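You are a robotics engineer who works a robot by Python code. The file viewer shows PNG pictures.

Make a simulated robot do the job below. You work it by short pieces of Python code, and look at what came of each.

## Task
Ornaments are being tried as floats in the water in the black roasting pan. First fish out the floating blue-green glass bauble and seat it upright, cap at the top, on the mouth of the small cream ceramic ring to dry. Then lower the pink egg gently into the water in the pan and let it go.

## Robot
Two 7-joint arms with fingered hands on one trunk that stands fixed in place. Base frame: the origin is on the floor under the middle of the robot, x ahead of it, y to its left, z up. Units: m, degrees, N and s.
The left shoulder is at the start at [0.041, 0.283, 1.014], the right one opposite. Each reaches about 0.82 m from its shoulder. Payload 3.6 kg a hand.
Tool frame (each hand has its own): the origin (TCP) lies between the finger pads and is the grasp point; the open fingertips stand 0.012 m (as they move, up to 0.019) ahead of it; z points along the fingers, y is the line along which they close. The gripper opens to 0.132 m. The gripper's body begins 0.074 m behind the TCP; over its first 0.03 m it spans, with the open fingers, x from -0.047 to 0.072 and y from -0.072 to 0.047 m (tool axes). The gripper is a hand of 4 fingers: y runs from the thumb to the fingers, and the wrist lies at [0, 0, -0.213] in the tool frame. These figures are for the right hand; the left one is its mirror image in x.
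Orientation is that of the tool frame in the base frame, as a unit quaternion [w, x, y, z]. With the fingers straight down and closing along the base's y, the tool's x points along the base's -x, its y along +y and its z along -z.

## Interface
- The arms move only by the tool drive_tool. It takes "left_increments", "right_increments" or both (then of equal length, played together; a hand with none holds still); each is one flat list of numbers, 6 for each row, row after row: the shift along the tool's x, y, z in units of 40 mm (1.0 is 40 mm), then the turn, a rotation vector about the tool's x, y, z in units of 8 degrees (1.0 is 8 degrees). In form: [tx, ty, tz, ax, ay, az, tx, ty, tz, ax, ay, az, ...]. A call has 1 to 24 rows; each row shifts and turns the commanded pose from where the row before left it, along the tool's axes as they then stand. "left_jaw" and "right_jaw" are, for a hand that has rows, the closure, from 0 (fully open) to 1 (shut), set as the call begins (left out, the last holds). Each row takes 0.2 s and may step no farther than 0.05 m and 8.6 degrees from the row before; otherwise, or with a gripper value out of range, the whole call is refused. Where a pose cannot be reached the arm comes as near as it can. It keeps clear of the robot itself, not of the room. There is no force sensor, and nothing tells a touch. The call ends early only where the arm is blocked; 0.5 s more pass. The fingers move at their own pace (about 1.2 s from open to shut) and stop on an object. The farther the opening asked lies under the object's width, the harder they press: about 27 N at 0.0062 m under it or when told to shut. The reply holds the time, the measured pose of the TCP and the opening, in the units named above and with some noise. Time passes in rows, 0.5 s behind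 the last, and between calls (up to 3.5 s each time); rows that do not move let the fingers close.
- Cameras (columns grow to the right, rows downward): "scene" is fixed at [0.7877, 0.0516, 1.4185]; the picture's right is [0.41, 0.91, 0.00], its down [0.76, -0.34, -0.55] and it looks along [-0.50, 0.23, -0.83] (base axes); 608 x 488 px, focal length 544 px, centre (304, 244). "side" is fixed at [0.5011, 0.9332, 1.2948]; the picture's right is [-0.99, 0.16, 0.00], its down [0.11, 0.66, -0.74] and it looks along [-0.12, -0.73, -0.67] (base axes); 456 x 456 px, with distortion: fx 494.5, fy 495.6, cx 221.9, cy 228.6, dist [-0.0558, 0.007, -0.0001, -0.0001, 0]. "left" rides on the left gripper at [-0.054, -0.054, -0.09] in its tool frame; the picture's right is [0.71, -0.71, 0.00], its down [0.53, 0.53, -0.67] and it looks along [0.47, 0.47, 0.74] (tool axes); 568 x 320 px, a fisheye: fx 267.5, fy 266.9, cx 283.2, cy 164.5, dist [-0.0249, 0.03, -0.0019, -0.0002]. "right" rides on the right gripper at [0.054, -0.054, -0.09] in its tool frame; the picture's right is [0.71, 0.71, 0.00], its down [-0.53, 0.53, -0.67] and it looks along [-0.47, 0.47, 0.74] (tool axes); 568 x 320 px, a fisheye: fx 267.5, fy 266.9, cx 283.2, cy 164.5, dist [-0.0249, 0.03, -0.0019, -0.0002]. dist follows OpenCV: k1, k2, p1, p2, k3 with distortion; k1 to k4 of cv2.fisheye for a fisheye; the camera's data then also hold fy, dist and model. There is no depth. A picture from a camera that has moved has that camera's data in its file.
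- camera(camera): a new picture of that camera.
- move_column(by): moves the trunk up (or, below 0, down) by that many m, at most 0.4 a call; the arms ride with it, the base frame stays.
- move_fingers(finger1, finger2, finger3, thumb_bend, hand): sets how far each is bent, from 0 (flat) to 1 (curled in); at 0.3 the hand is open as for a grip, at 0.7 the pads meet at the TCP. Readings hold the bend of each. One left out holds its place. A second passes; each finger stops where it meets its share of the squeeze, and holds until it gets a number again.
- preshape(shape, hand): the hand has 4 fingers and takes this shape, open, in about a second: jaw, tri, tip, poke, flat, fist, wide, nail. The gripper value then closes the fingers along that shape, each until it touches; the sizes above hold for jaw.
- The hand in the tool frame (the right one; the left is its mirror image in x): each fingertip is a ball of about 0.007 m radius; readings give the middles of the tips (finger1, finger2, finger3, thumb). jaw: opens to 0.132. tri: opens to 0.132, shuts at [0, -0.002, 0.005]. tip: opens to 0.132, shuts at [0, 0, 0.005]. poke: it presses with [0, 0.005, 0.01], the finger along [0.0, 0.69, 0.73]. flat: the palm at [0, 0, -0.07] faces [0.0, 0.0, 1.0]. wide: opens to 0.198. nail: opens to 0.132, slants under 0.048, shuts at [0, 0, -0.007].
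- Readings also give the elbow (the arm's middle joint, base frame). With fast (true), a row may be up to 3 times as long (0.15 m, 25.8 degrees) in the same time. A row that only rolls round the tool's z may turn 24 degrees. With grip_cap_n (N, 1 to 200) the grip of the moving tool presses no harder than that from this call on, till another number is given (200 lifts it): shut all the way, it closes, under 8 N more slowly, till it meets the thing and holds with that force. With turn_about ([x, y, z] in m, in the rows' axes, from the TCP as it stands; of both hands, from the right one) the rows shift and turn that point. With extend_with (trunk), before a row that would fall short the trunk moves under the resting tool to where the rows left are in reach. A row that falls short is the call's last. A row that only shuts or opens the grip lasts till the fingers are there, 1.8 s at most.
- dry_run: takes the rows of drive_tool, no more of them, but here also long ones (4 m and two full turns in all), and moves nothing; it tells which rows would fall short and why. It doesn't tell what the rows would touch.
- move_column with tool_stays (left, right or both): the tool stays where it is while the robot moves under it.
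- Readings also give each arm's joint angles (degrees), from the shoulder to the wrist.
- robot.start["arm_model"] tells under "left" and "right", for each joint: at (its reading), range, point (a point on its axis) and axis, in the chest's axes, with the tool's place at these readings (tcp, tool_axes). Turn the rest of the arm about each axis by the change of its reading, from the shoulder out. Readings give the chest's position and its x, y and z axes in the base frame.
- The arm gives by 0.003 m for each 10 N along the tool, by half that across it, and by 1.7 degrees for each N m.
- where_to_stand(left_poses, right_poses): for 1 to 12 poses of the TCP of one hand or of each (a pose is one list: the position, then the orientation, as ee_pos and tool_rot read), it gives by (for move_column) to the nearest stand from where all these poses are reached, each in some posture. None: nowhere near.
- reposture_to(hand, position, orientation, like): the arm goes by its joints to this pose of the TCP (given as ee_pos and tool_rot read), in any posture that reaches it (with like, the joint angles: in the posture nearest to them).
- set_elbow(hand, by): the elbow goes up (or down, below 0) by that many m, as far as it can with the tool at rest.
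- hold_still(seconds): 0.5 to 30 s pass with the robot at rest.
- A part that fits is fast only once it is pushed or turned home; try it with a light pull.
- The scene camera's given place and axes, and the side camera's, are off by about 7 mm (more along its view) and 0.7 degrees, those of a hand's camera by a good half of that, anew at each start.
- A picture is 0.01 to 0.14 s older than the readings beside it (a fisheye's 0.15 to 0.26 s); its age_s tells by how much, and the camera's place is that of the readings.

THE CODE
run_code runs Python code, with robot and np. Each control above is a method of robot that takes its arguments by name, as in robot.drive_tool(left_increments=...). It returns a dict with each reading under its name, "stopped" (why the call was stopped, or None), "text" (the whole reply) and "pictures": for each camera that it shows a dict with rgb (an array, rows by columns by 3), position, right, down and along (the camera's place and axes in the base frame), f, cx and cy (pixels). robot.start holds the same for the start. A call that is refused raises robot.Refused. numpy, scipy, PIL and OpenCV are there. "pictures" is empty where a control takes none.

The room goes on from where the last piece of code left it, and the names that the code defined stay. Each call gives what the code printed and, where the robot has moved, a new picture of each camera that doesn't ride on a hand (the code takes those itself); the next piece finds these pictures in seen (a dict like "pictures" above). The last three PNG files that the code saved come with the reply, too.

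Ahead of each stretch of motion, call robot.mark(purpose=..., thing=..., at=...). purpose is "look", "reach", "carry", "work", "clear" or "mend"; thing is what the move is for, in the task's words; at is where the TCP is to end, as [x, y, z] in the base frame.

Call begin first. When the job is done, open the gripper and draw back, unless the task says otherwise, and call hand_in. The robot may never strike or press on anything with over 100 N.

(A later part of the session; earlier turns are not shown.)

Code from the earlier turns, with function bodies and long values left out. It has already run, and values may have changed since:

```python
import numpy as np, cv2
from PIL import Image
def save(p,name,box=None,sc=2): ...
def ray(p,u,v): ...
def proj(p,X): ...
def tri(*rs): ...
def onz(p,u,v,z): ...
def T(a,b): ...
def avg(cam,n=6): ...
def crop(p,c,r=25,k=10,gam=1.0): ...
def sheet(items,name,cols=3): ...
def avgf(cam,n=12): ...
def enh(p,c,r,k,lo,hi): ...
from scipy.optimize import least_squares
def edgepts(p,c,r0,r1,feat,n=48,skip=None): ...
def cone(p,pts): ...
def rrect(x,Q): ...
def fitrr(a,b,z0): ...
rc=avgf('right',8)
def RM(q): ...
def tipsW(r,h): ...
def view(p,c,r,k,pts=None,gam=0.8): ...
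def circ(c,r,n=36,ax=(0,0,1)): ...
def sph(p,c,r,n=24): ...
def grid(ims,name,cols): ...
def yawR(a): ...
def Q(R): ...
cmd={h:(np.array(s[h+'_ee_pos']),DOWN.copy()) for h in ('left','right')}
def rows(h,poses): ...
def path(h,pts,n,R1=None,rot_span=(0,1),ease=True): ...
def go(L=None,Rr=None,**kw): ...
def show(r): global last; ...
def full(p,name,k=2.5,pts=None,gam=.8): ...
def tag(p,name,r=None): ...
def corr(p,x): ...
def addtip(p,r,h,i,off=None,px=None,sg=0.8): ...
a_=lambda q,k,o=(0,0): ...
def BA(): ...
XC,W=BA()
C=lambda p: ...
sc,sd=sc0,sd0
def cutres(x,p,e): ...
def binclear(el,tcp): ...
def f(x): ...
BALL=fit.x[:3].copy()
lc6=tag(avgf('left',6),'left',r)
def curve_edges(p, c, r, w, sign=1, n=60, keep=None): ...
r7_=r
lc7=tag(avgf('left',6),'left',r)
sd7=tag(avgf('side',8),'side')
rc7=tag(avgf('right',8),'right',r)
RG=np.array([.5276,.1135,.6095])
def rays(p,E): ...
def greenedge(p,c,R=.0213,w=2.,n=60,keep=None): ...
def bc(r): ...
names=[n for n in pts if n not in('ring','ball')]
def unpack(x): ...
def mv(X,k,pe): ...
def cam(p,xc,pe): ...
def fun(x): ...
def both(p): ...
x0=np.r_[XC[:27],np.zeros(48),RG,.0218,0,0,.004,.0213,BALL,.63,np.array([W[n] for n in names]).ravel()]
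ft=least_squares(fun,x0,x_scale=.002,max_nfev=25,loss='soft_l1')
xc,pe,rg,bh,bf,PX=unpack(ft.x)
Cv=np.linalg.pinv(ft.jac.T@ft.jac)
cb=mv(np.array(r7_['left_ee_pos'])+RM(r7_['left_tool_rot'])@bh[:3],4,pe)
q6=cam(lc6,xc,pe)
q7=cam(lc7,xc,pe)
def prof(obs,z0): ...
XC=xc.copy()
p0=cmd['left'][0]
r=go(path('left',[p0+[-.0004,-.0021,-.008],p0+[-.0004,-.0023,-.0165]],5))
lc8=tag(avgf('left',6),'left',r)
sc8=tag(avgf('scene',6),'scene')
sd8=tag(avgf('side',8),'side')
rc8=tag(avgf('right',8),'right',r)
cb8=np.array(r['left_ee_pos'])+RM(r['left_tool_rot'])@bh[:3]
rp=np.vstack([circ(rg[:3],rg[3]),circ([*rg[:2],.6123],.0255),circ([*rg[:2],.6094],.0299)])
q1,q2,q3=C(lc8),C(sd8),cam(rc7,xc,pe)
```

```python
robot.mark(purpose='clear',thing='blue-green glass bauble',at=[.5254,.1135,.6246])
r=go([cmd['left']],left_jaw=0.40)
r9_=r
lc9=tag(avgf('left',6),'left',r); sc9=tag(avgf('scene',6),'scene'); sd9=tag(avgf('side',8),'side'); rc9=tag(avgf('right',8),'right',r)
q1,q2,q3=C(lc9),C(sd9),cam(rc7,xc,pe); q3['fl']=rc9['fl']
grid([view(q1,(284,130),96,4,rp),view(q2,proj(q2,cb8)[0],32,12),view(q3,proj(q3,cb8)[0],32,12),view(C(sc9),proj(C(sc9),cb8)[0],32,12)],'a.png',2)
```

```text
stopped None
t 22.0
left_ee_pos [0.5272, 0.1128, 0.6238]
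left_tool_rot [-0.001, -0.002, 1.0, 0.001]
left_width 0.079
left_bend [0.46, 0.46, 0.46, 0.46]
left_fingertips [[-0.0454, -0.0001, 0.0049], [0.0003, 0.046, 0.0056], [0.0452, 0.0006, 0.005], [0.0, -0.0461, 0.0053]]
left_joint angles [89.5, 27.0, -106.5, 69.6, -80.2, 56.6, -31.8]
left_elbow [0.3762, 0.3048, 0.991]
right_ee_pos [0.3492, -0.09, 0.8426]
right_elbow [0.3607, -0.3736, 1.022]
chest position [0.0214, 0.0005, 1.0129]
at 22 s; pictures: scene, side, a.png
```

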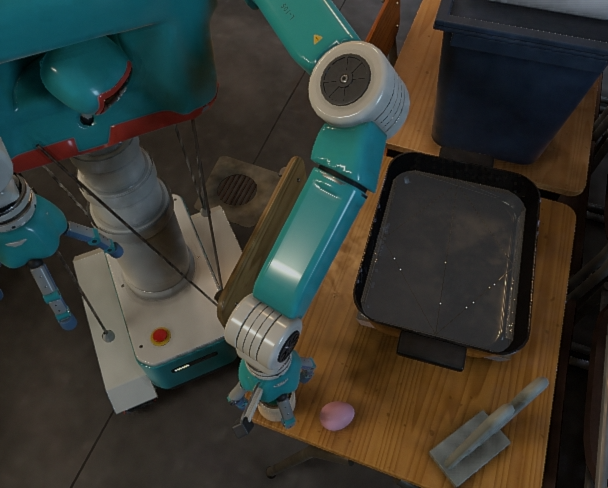

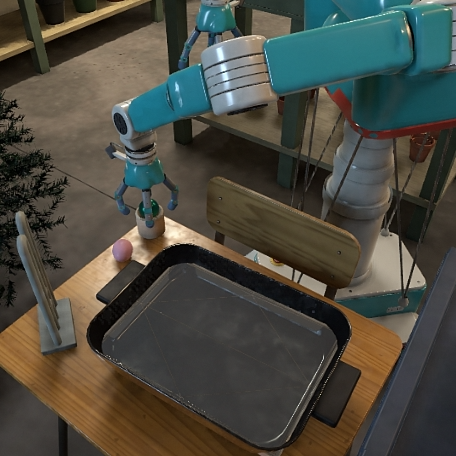

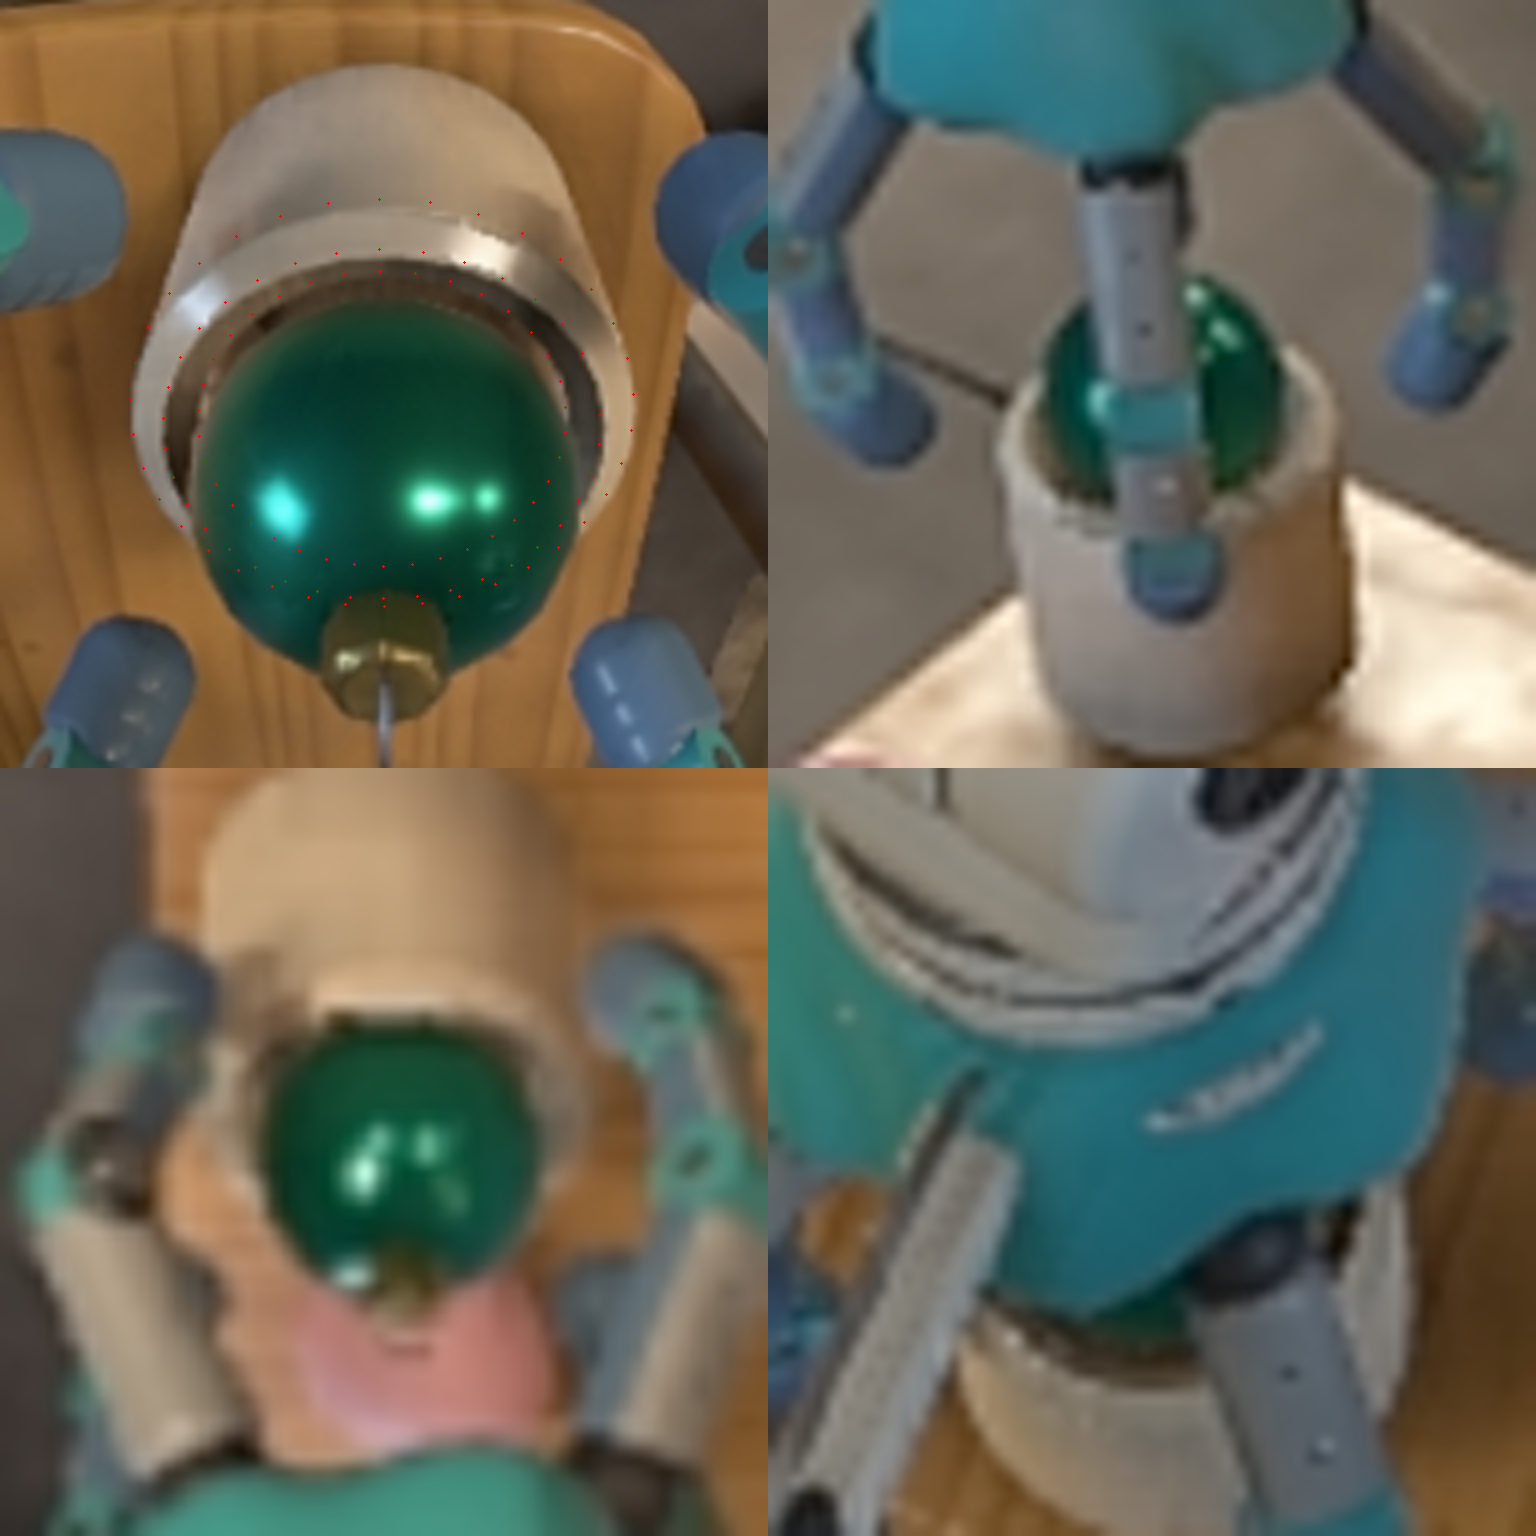

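```python
def eggedge(p,c):
    a=p['fl']; F=(a[...,2]-0.55*a[...,0]+0.0*a[...,1])/(a.sum(2)+20)*300 if False else (a[...,2]+a[...,0]-2*a[...,1]*0.95+ (a[...,2]-a[...,1])*.6)
    q=cam(p,xc,pe); pc=proj(q,c)[0]; rr=np.linalg.norm(proj(q,sph(q,c,.024,8))-pc,axis=1).mean()
    p2=dict(p);p2['fl']=np.dstack([-F]*3)
    return edgepts(p2,pc,rr*.6,rr*1.45,lambda a:a[...,0],n=48)
EG=np.array([.5895,.1875,.578])
EE=[(p,eggedge(p,EG)) for p in (sc,sd,rc,lc6)]
def eggpts(x,nu=41,nv=48):
    c,az,el,a,b,k=x[:3],x[3],x[4],x[5],x[6],x[7]
    ax=np.array([np.cos(az)*np.cos(el),np.sin(az)*np.cos(el),np.sin(el)]);u=np.cross(ax,[0,0,1]);u/=np.linalg.norm(u);v=np.cross(ax,u)
    t=np.linspace(0,np.pi,nu)[:,None];f=np.linspace(0,2*np.pi,nv,endpoint=False)[None]
    z=np.cos(t)+0*f; r_=b*np.sin(t)*(1-k*np.cos(t))
    return (c+a*z[...,None]*ax+(r_*np.cos(f))[...,None]*u+(r_*np.sin(f))[...,None]*v).reshape(-1,3)
def eres(x):
    X=eggpts(x);o=[]
    for p,e in EE:
        U=proj(cam(p,xc,pe),X); n=e-e.mean(0); 
        ang=np.linspace(0,2*np.pi,180,endpoint=False);N=np.c_[np.cos(ang),np.sin(ang)];h=(U@N.T).max(0)
        o.append((e@N.T-h).max(1))
    return np.concatenate(o)
fe=least_squares(eres,[*EG,1.5,0,.027,.0205,.1],x_scale=[.001]*3+[.05,.05,.001,.001,.03],loss='soft_l1',f_scale=.5,diff_step=1e-3)
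print(fe.x,np.degrees(fe.x[3:5]),np.median(abs(fe.fun)),eggpts(fe.x)[:,2].min())
ims=[]
for p,e in EE:
    q=cam(p,xc,pe);pc=proj(q,EG)[0];im=view(q,pc,35,8)
    for u in e: cv2.circle(im,tuple(int(v) for v in (u-[int(pc[0])-35,int(pc[1])-35]+.5)*8),2,(0,255,0),-1)
    ims.append(im)
grid(ims,'a.png',2)
p0=cmd['left'][0]
d=robot.dry_run(left_increments=rows('left',path('left',[p0+[0,0,.05],(.555,.148,.698),(.5895,.1875,.66),(.5895,.1875,.581)],16)));print(d['text'])
```

```text
[0.5891 0.1881 0.5785 1.4316 0.0494 0.0273 0.0205 0.1377] [82.0267  2.832 ] 0.21921008862486246 0.5576026565389808
every row is in reach
left fingertips at the last pose, as now bent (base frame): [[0.635, 0.188, 0.577], [0.589, 0.234, 0.577], [0.543, 0.188, 0.577], [0.589, 0.142, 0.577]]
at 22 s; pictures: scene, side, a.png
```

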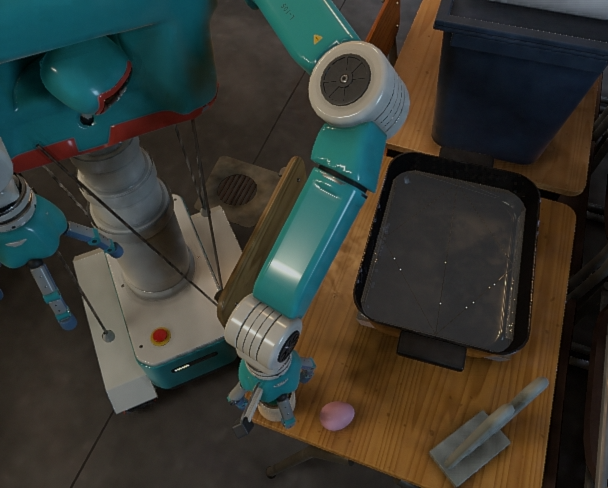

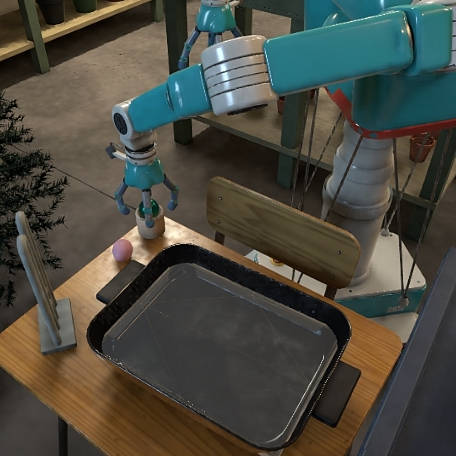

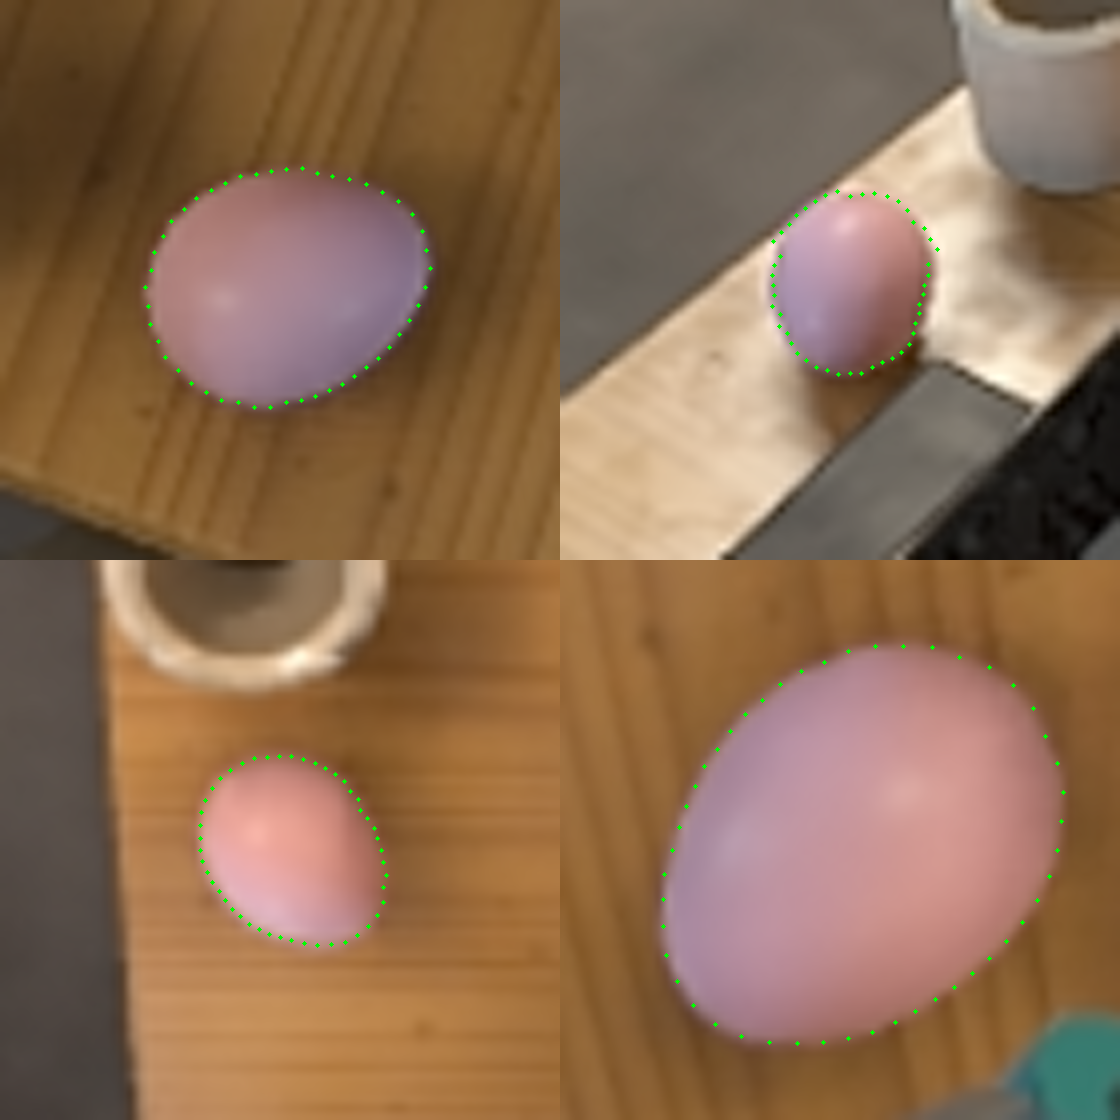

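```python
def fingerpts(p,R):
    prof_=np.array([(0.046,0.005),(0.057,-0.013),(0.063,-0.04),(0.035,-0.075)]);P_=np.vstack([np.linspace(a,b,6) for a,b in zip(prof_[:-1],prof_[1:])])
    return np.vstack([p+np.c_[P_[:,0]*np.cos(a),P_[:,0]*np.sin(a),P_[:,1]]@R.T for a in np.arange(4)*np.pi/2])
def clr(p,R):
    X=fingerpts(p,R); rr=np.linalg.norm(X[:,:2]-rg[:2],axis=1)
    ring=np.hypot(np.maximum(rr-.03,0),np.maximum(X[:,2]-.6123,0)); ball=np.hypot(rr,X[:,2]-.621)-.0213; cap=np.hypot(np.maximum(rr-.006,0),np.maximum(X[:,2]-.663,0))
    return min(ring.min(),ball.min(),cap.min())-.009
p0=cmd['left'][0]
G=np.array([.5890,.1875,.5815])
L=path('left',[p0+[0,0,.035],p0+[.005,.006,.062],(.555,.147,.692),(.584,.181,.672),G+[0,0,.05],G],17,R1=yawR(-8),rot_span=(.25,.7))
cl=[clr(*q) for q in L];print(np.round(cl,3));print(np.array([q[0] for q in L]))
if min(cl)>.005:
    robot.mark(purpose='clear',thing='blue-green glass bauble',at=[float(v) for v in L[5][0]])
    robot.mark(purpose='reach',thing='pink egg',at=[float(v) for v in G])
    r=go(L)
    r10_=r
    lc10=tag(avgf('left',4),'left',r); sd10=tag(avgf('side',4),'side')
    q1=C(lc10);q2=C(sd10)
    grid([view(q1,(284,160),160,2,eggpts(fe.x,9,12)),view(q2,proj(q2,EG)[0],64,5)],'a.png',2)
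```

```text
[0.009 0.015 0.02  0.029 0.03  0.028 0.023 0.025 0.033 0.04  0.037 0.03
 0.024 0.019 0.017 0.017 0.016]
[[0.5266 0.1112 0.6292]
 [0.5266 0.1112 0.6387]
 [0.5266 0.1112 0.6505]
 [0.527  0.1117 0.6651]
 [0.5302 0.1155 0.6816]
 [0.5368 0.1238 0.6881]
 [0.5492 0.1397 0.6915]
 [0.5615 0.1548 0.6908]
 [0.5748 0.1702 0.6835]
 [0.5836 0.1806 0.6729]
 [0.5869 0.1848 0.6583]
 [0.5888 0.1872 0.6396]
 [0.589  0.1875 0.6235]
 [0.589  0.1875 0.6095]
 [0.589  0.1875 0.5976]
 [0.589  0.1875 0.5881]
 [0.589  0.1875 0.5815]]
stopped None
t 25.7
left_ee_pos [0.5877, 0.1897, 0.5842]
left_tool_rot [0.0, 0.068, 0.998, 0.001]
left_width 0.079
left_bend [0.46, 0.46, 0.46, 0.46]
left_fingertips [[-0.0454, -0.0001, 0.0049], [0.0003, 0.046, 0.0056], [0.0452, 0.0006, 0.005], [0.0, -0.0461, 0.0053]]
left_joint angles [80.0, 23.7, -102.4, 43.0, -75.4, 58.9, -64.6]
left_elbow [0.3634, 0.3039, 0.9398]
right_ee_pos [0.3492, -0.09, 0.8425]
right_elbow [0.3591, -0.3752, 1.0213]
chest position [0.0223, 0.0006, 1.0157]
at 26 s; pictures: scene, side, a.png
```

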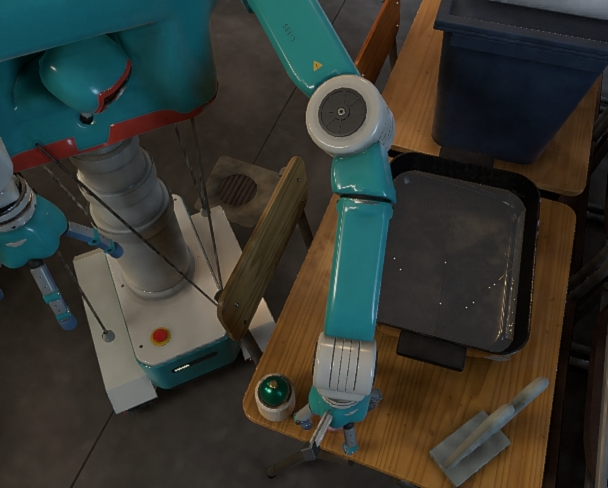

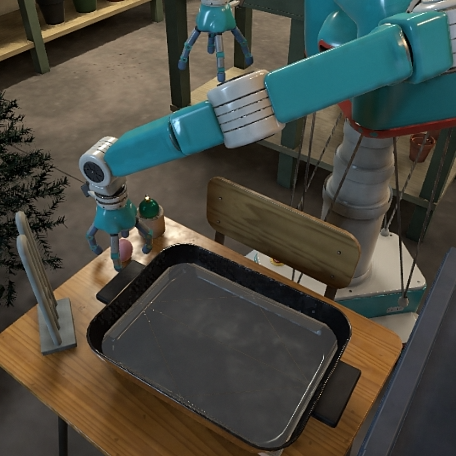

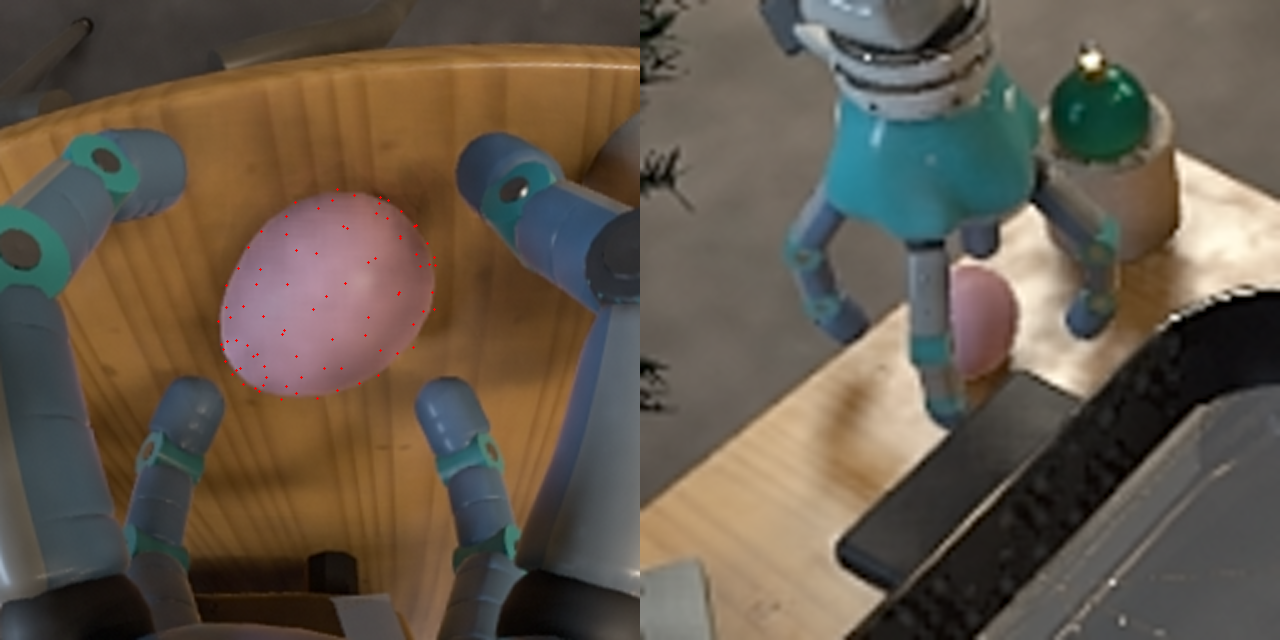

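```python
robot.mark(purpose='reach',thing='pink egg',at=[.5887,.1872,.582])
p0,R0=cmd['left']; q=p0+[.001,-.0025,-.0022]
r=go([(q,R0)]+[(q,R0)]*5,left_jaw=1.0,grip_cap_n=5)
r11_=r
lc11=tag(avgf('left',4),'left',r); sd11=tag(avgf('side',4),'side')
q1=C(lc11);q2=C(sd11)
grid([view(q1,(284,160),160,2,eggpts(fe.x,9,12)),view(q2,proj(q2,EG)[0],64,5)],'a.png',2)
```

```text
stopped None
t 27.4
left_ee_pos [0.5894, 0.1872, 0.5806]
left_tool_rot [0.001, 0.068, 0.998, 0.0]
left_width 0.0435
left_bend [0.58, 0.53, 0.58, 0.57]
left_fingertips [[-0.0257, 0.0003, 0.0047], [0.0004, 0.0338, 0.0061], [0.0264, 0.0001, 0.0054], [0.0, -0.03, 0.0052]]
left_joint angles [79.7, 22.7, -102.2, 41.4, -75.2, 59.1, -65.2]
left_elbow [0.3607, 0.2962, 0.9396]
right_ee_pos [0.3492, -0.09, 0.8425]
right_elbow [0.3591, -0.3752, 1.0213]
chest position [0.0223, 0.0006, 1.0157]
at 27 s; pictures: scene, side, a.png
```

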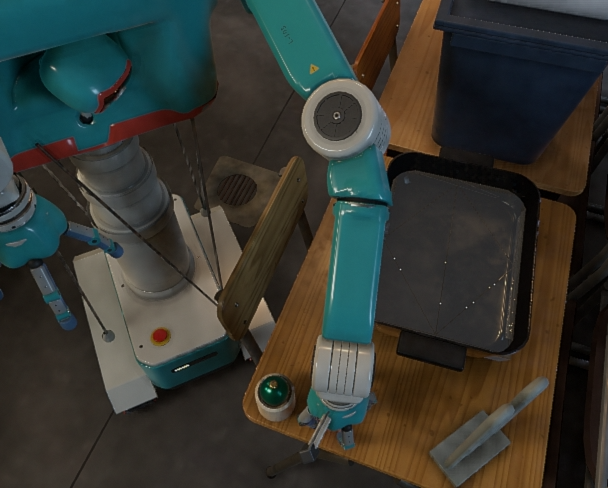

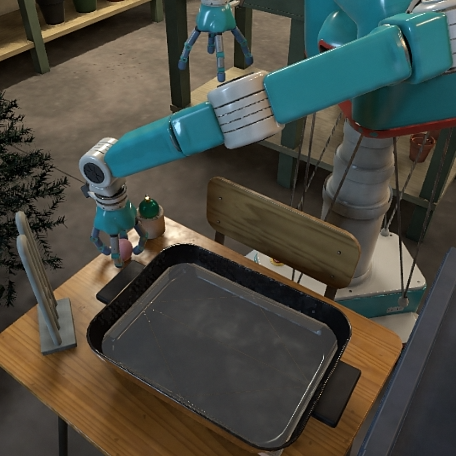

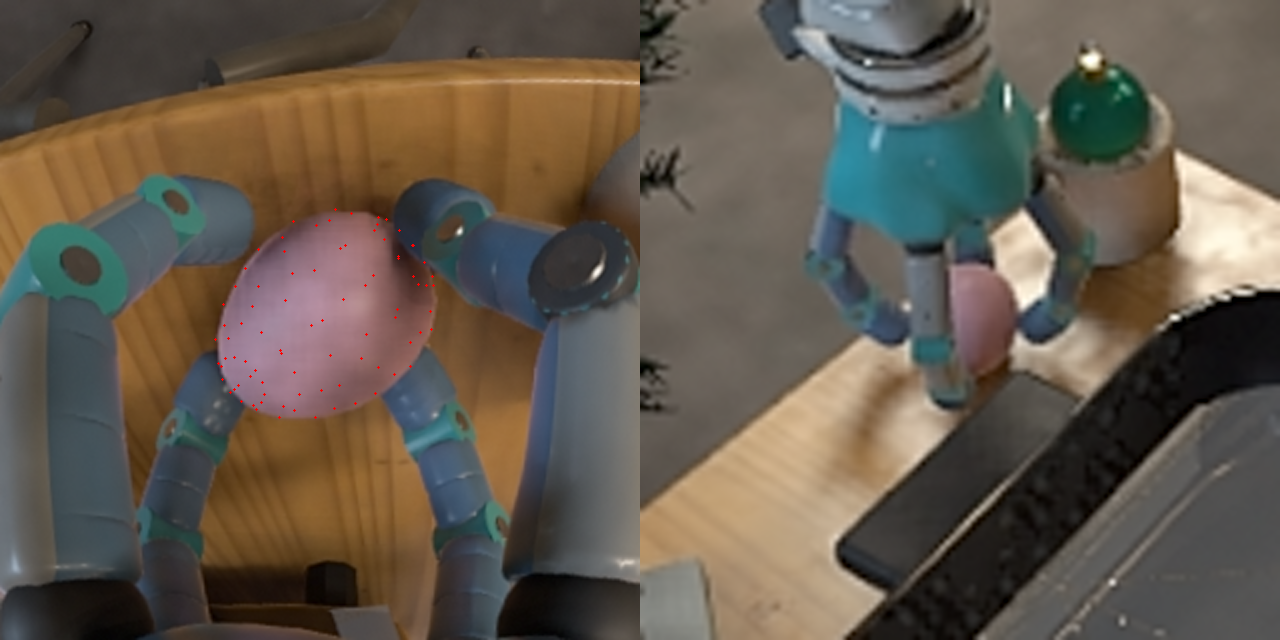

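```python
robot.mark(purpose='carry',thing='pink egg',at=[.465,.44,.63])
p0,R0=cmd['left']
L=path('left',[p0+[0,0,.06],(.58,.205,.70),(.545,.275,.732),(.485,.40,.728),(.465,.44,.685)],22)
print(np.array([q[0] for q in L]))
r=go(L)
r12_=r
print('clear',binclear(r['left_elbow'],r['left_ee_pos']))
lc12=tag(avgf('left',4),'left',r)
full(lc12,'a.png',2)
```

```text
[[0.59   0.185  0.5876]
 [0.59   0.185  0.5989]
 [0.59   0.185  0.6128]
 [0.59   0.185  0.6289]
 [0.5898 0.1854 0.647 ]
 [0.5876 0.1899 0.6683]
 [0.5834 0.1983 0.6892]
 [0.5781 0.2088 0.7042]
 [0.5695 0.2259 0.7167]
 [0.5583 0.2482 0.7269]
 [0.5468 0.2713 0.7319]
 [0.5361 0.2932 0.7319]
 [0.5252 0.3161 0.7316]
 [0.5144 0.3388 0.7311]
 [0.5042 0.3602 0.7304]
 [0.495  0.3795 0.7294]
 [0.4871 0.3958 0.7283]
 [0.4805 0.4091 0.7247]
 [0.4751 0.42   0.7146]
 [0.4707 0.4287 0.7028]
 [0.4674 0.4353 0.6925]
 [0.465  0.44   0.685 ]]
stopped None
t 33.0
left_ee_pos [0.4633, 0.4401, 0.687]
left_tool_rot [0.001, 0.068, 0.998, 0.0]
left_width 0.0412
left_bend [0.61, 0.55, 0.6, 0.57]
left_fingertips [[-0.0223, 0.0, 0.0047], [-0.0005, 0.031, 0.0044], [0.0238, -0.0002, 0.0051], [-0.0002, -0.0272, 0.0049]]
left_joint angles [86.5, 78.1, -108.9, 94.7, -80.8, 54.1, -68.5]
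left_elbow [0.2437, 0.5304, 1.0654]
right_ee_pos [0.3492, -0.0899, 0.8421]
right_elbow [0.3584, -0.3771, 1.0203]
chest position [0.0234, -0.0006, 1.0127]
clear 0.19461454737064265
at 33 s; pictures: scene, side, a.png
```

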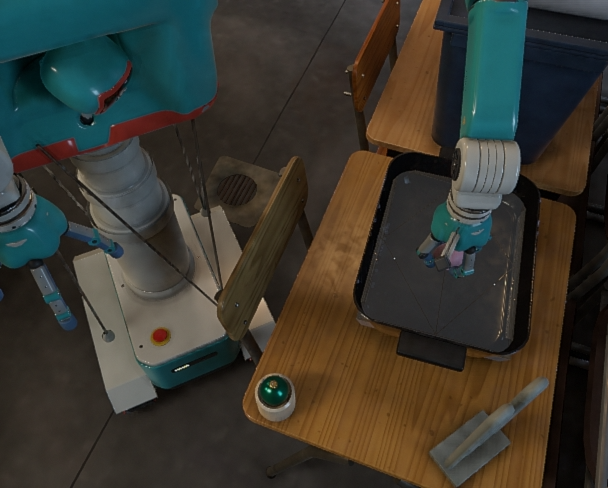

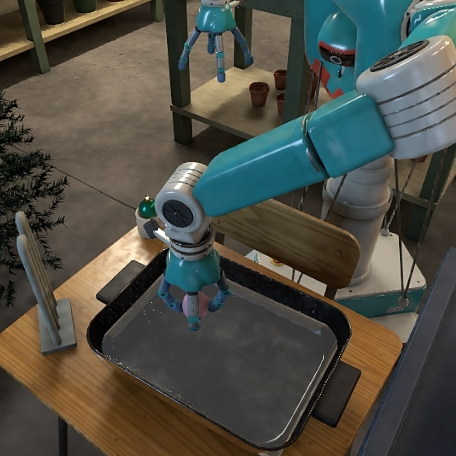

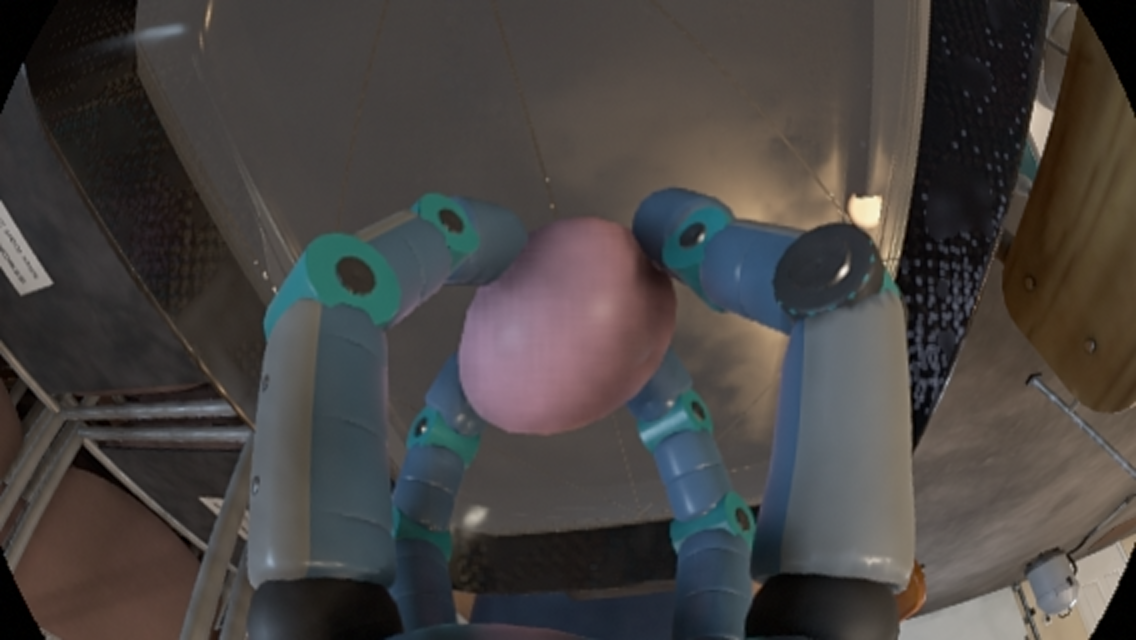

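```python
robot.mark(purpose='carry',thing='pink egg',at=[.465,.44,.628])
r=go(path('left',[(.465,.44,.626)],10))
lc13=tag(avgf('left',2),'left',r)
robot.mark(purpose='clear',thing='pink egg',at=[.465,.44,.628])
r=go([cmd['left']],left_jaw=0.2)
lc14=tag(avgf('left',2),'left',r); sd14=tag(avgf('side',2),'side'); sc14=tag(avgf('scene',2),'scene')
c=np.array([.465,.44,.63])
grid([view(lc13,(284,160),160,2),view(lc14,(284,160),160,2),view(sd14,proj(sd14,c)[0],64,5),view(sc14,proj(sc14,c)[0],64,5)],'a.png',2)
```

```text
stopped None
t 35.3
left_ee_pos [0.4644, 0.4403, 0.6285]
left_tool_rot [0.0, 0.068, 0.998, 0.001]
left_width 0.0413
left_bend [0.61, 0.55, 0.6, 0.57]
left_fingertips [[-0.0223, 0.0, 0.0047], [-0.0005, 0.031, 0.0044], [0.0238, -0.0002, 0.0051], [-0.0002, -0.0272, 0.0045]]
left_joint angles [79.8, 71.8, -110.0, 88.4, -82.0, 47.5, -68.7]
left_elbow [0.2638, 0.5195, 1.0358]
right_ee_pos [0.3493, -0.0899, 0.842]
right_elbow [0.3574, -0.3802, 1.0209]
chest position [0.0226, 0.001, 1.0157]
stopped None
t 36.7
left_ee_pos [0.464, 0.4406, 0.628]
left_tool_rot [0.001, 0.068, 0.998, 0.0]
left_width 0.1038
left_bend [0.38, 0.38, 0.38, 0.39]
left_fingertips [[-0.0596, 0.0008, 0.0051], [0.0001, 0.0589, 0.0048], [0.059, 0.0004, 0.0049], [-0.0009, -0.0585, 0.0047]]
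left_joint angles [79.7, 71.8, -110.0, 88.4, -82.1, 47.4, -68.7]
left_elbow [0.2638, 0.5195, 1.0358]
right_ee_pos [0.3492, -0.0899, 0.8421]
right_elbow [0.3574, -0.3802, 1.0209]
chest position [0.0225, 0.0009, 1.0157]
at 38 s; pictures: scene, side, a.png
```

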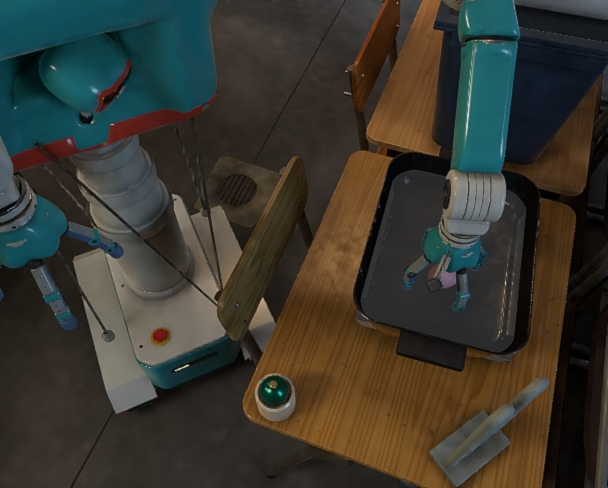

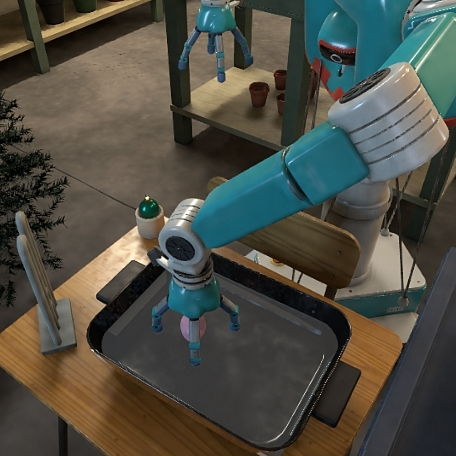

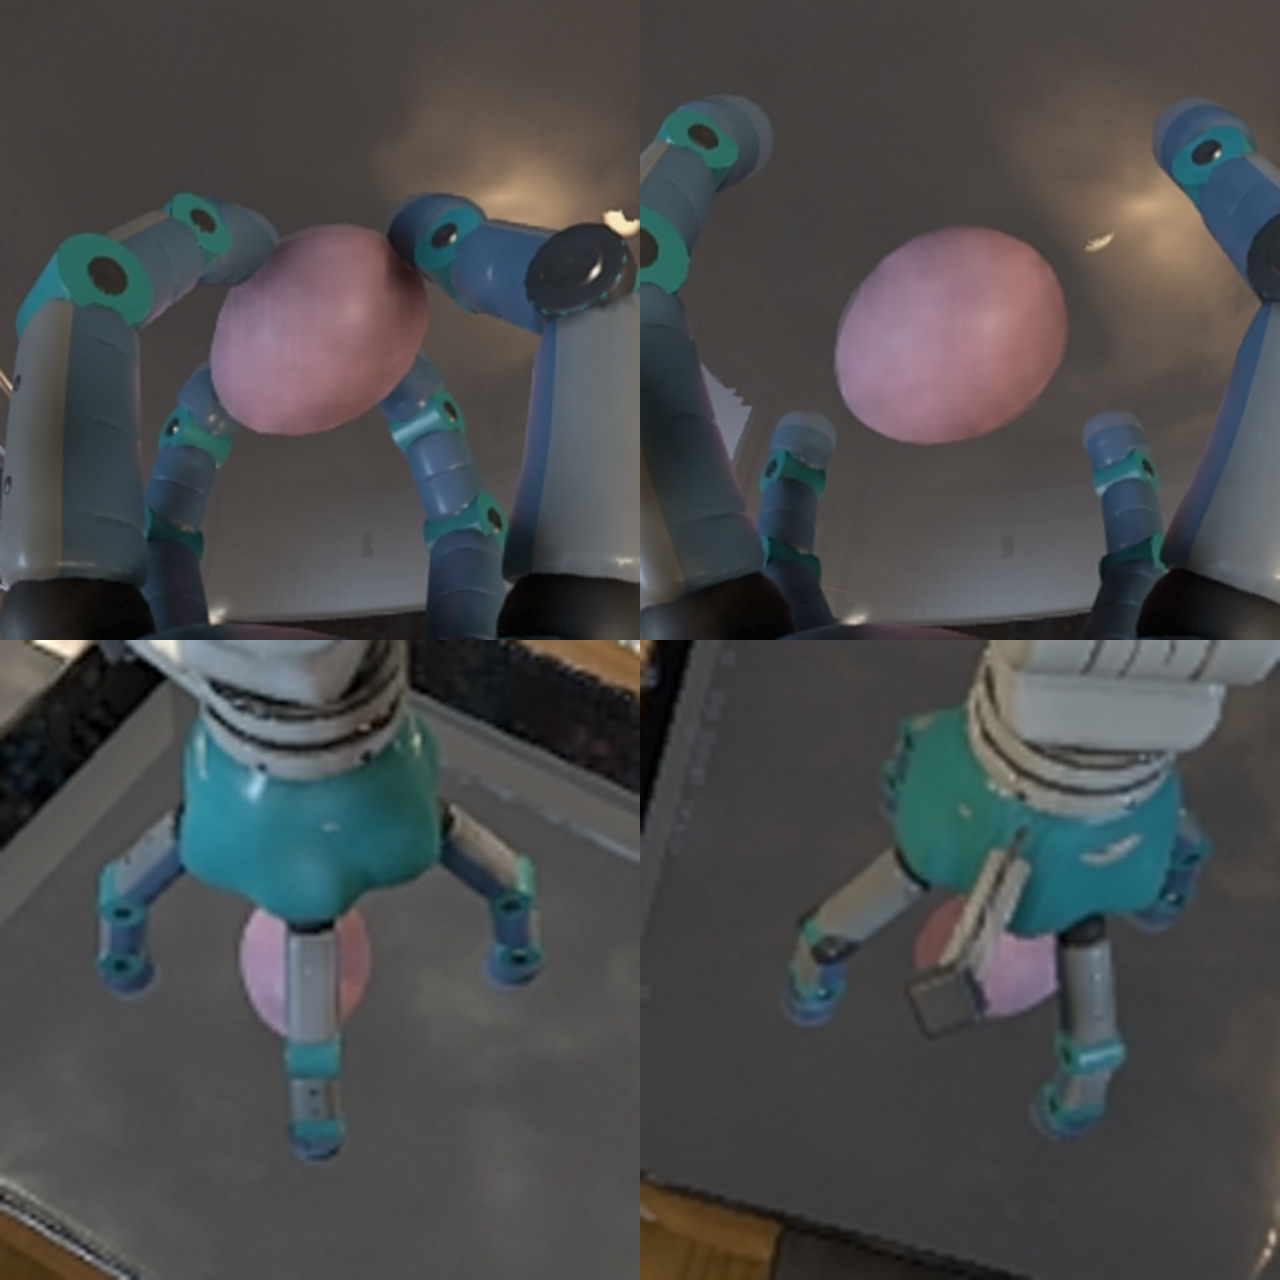

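```python
robot.mark(purpose='clear',thing='pink egg',at=[.42,.42,.82])
r=go(path('left',[(.465,.44,.70),(.42,.42,.82)],10),left_jaw=0.0)
sdE=tag(avgf('side',6),'side'); scE=tag(avgf('scene',6),'scene'); rcE=tag(avgf('right',4),'right',r)
cS=np.array([*rg[:2],.621]); capS=cS+[0,0,.0277]
ims=[]
for q in (C(scE),C(sdE),C(rcE)):
    ims.append(view(q,proj(q,cS)[0],30,8,np.vstack([sph(q,cS,.0212),circ(capS,.0055,10),circ([*rg[:2],.6094],.0299)])))
for q in (C(scE),C(sdE)): ims.append(view(q,proj(q,[.465,.44,.63])[0],60,4))
grid(ims,'a.png',3)
```

```text
stopped None
t 40.7
left_ee_pos [0.4187, 0.4195, 0.8215]
left_tool_rot [0.001, 0.068, 0.998, 0.0]
left_width 0.132
left_bend [0.3, 0.3, 0.3, 0.3]
left_fingertips [[-0.0735, -0.0004, 0.0046], [-0.0004, 0.073, 0.0045], [0.0721, -0.0007, 0.0053], [0.0003, -0.0733, 0.0054]]
left_joint angles [101.5, 92.9, -104.3, 112.3, -77.9, 71.3, -62.9]
left_elbow [0.1736, 0.5545, 1.1242]
right_ee_pos [0.3491, -0.0899, 0.8421]
right_elbow [0.3607, -0.3764, 1.0202]
chest position [0.0227, 0.0006, 1.0135]
at 41 s; pictures: scene, side, a.png
```

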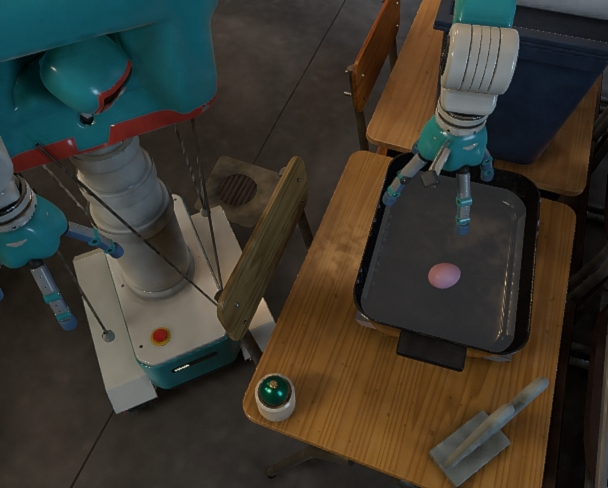

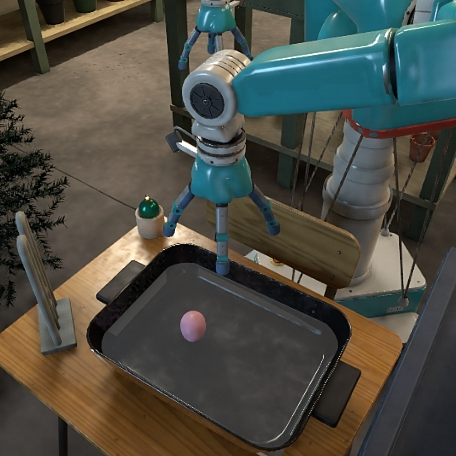

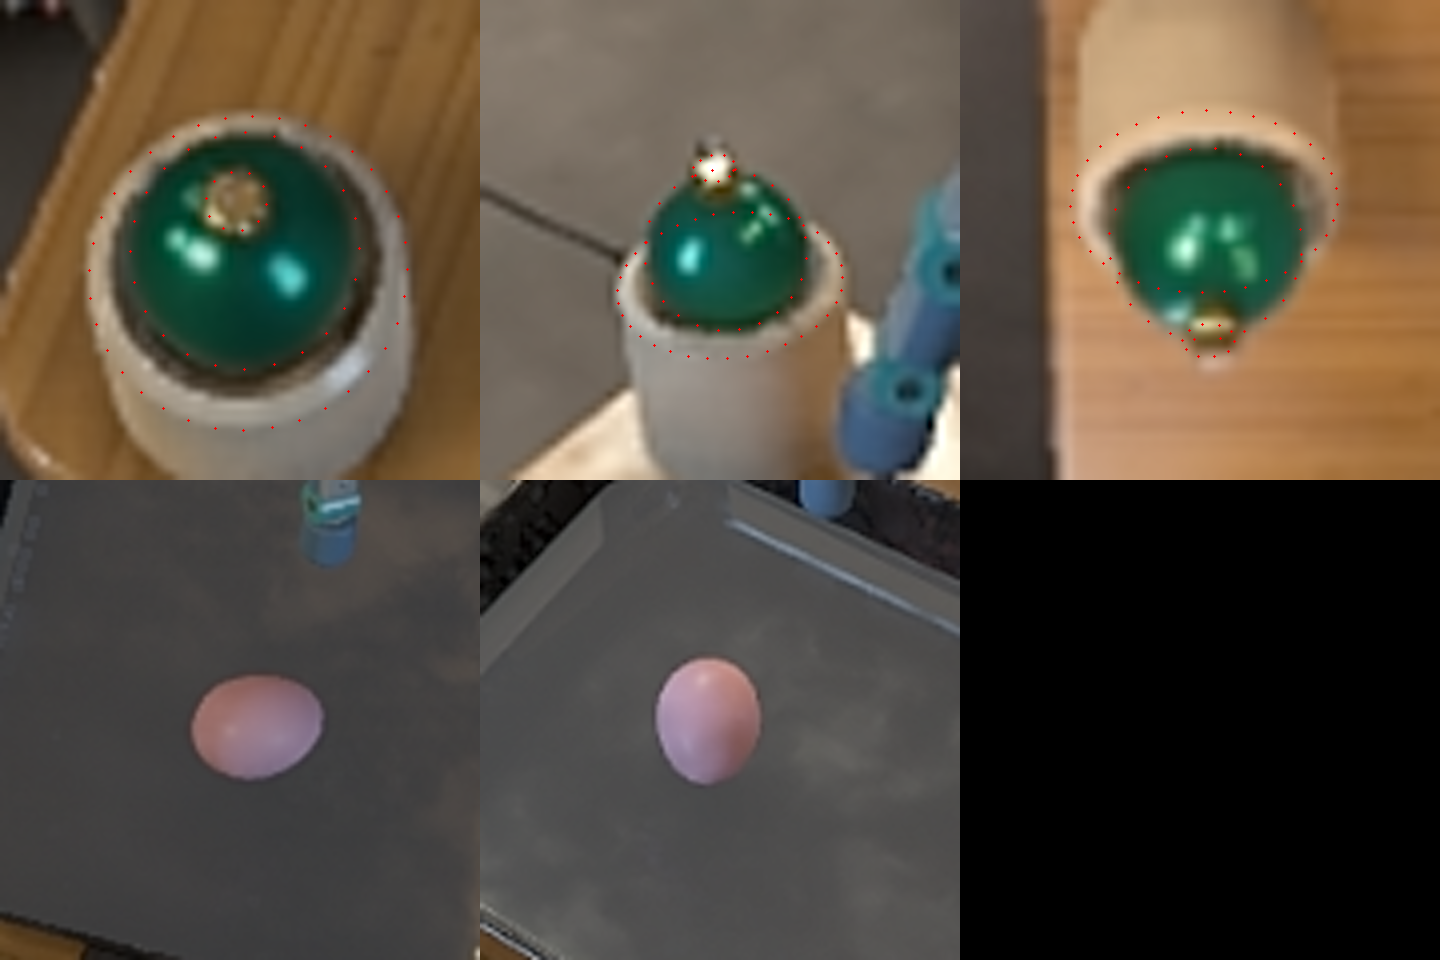

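Request:
hand_in()

```text
Handed in.
```

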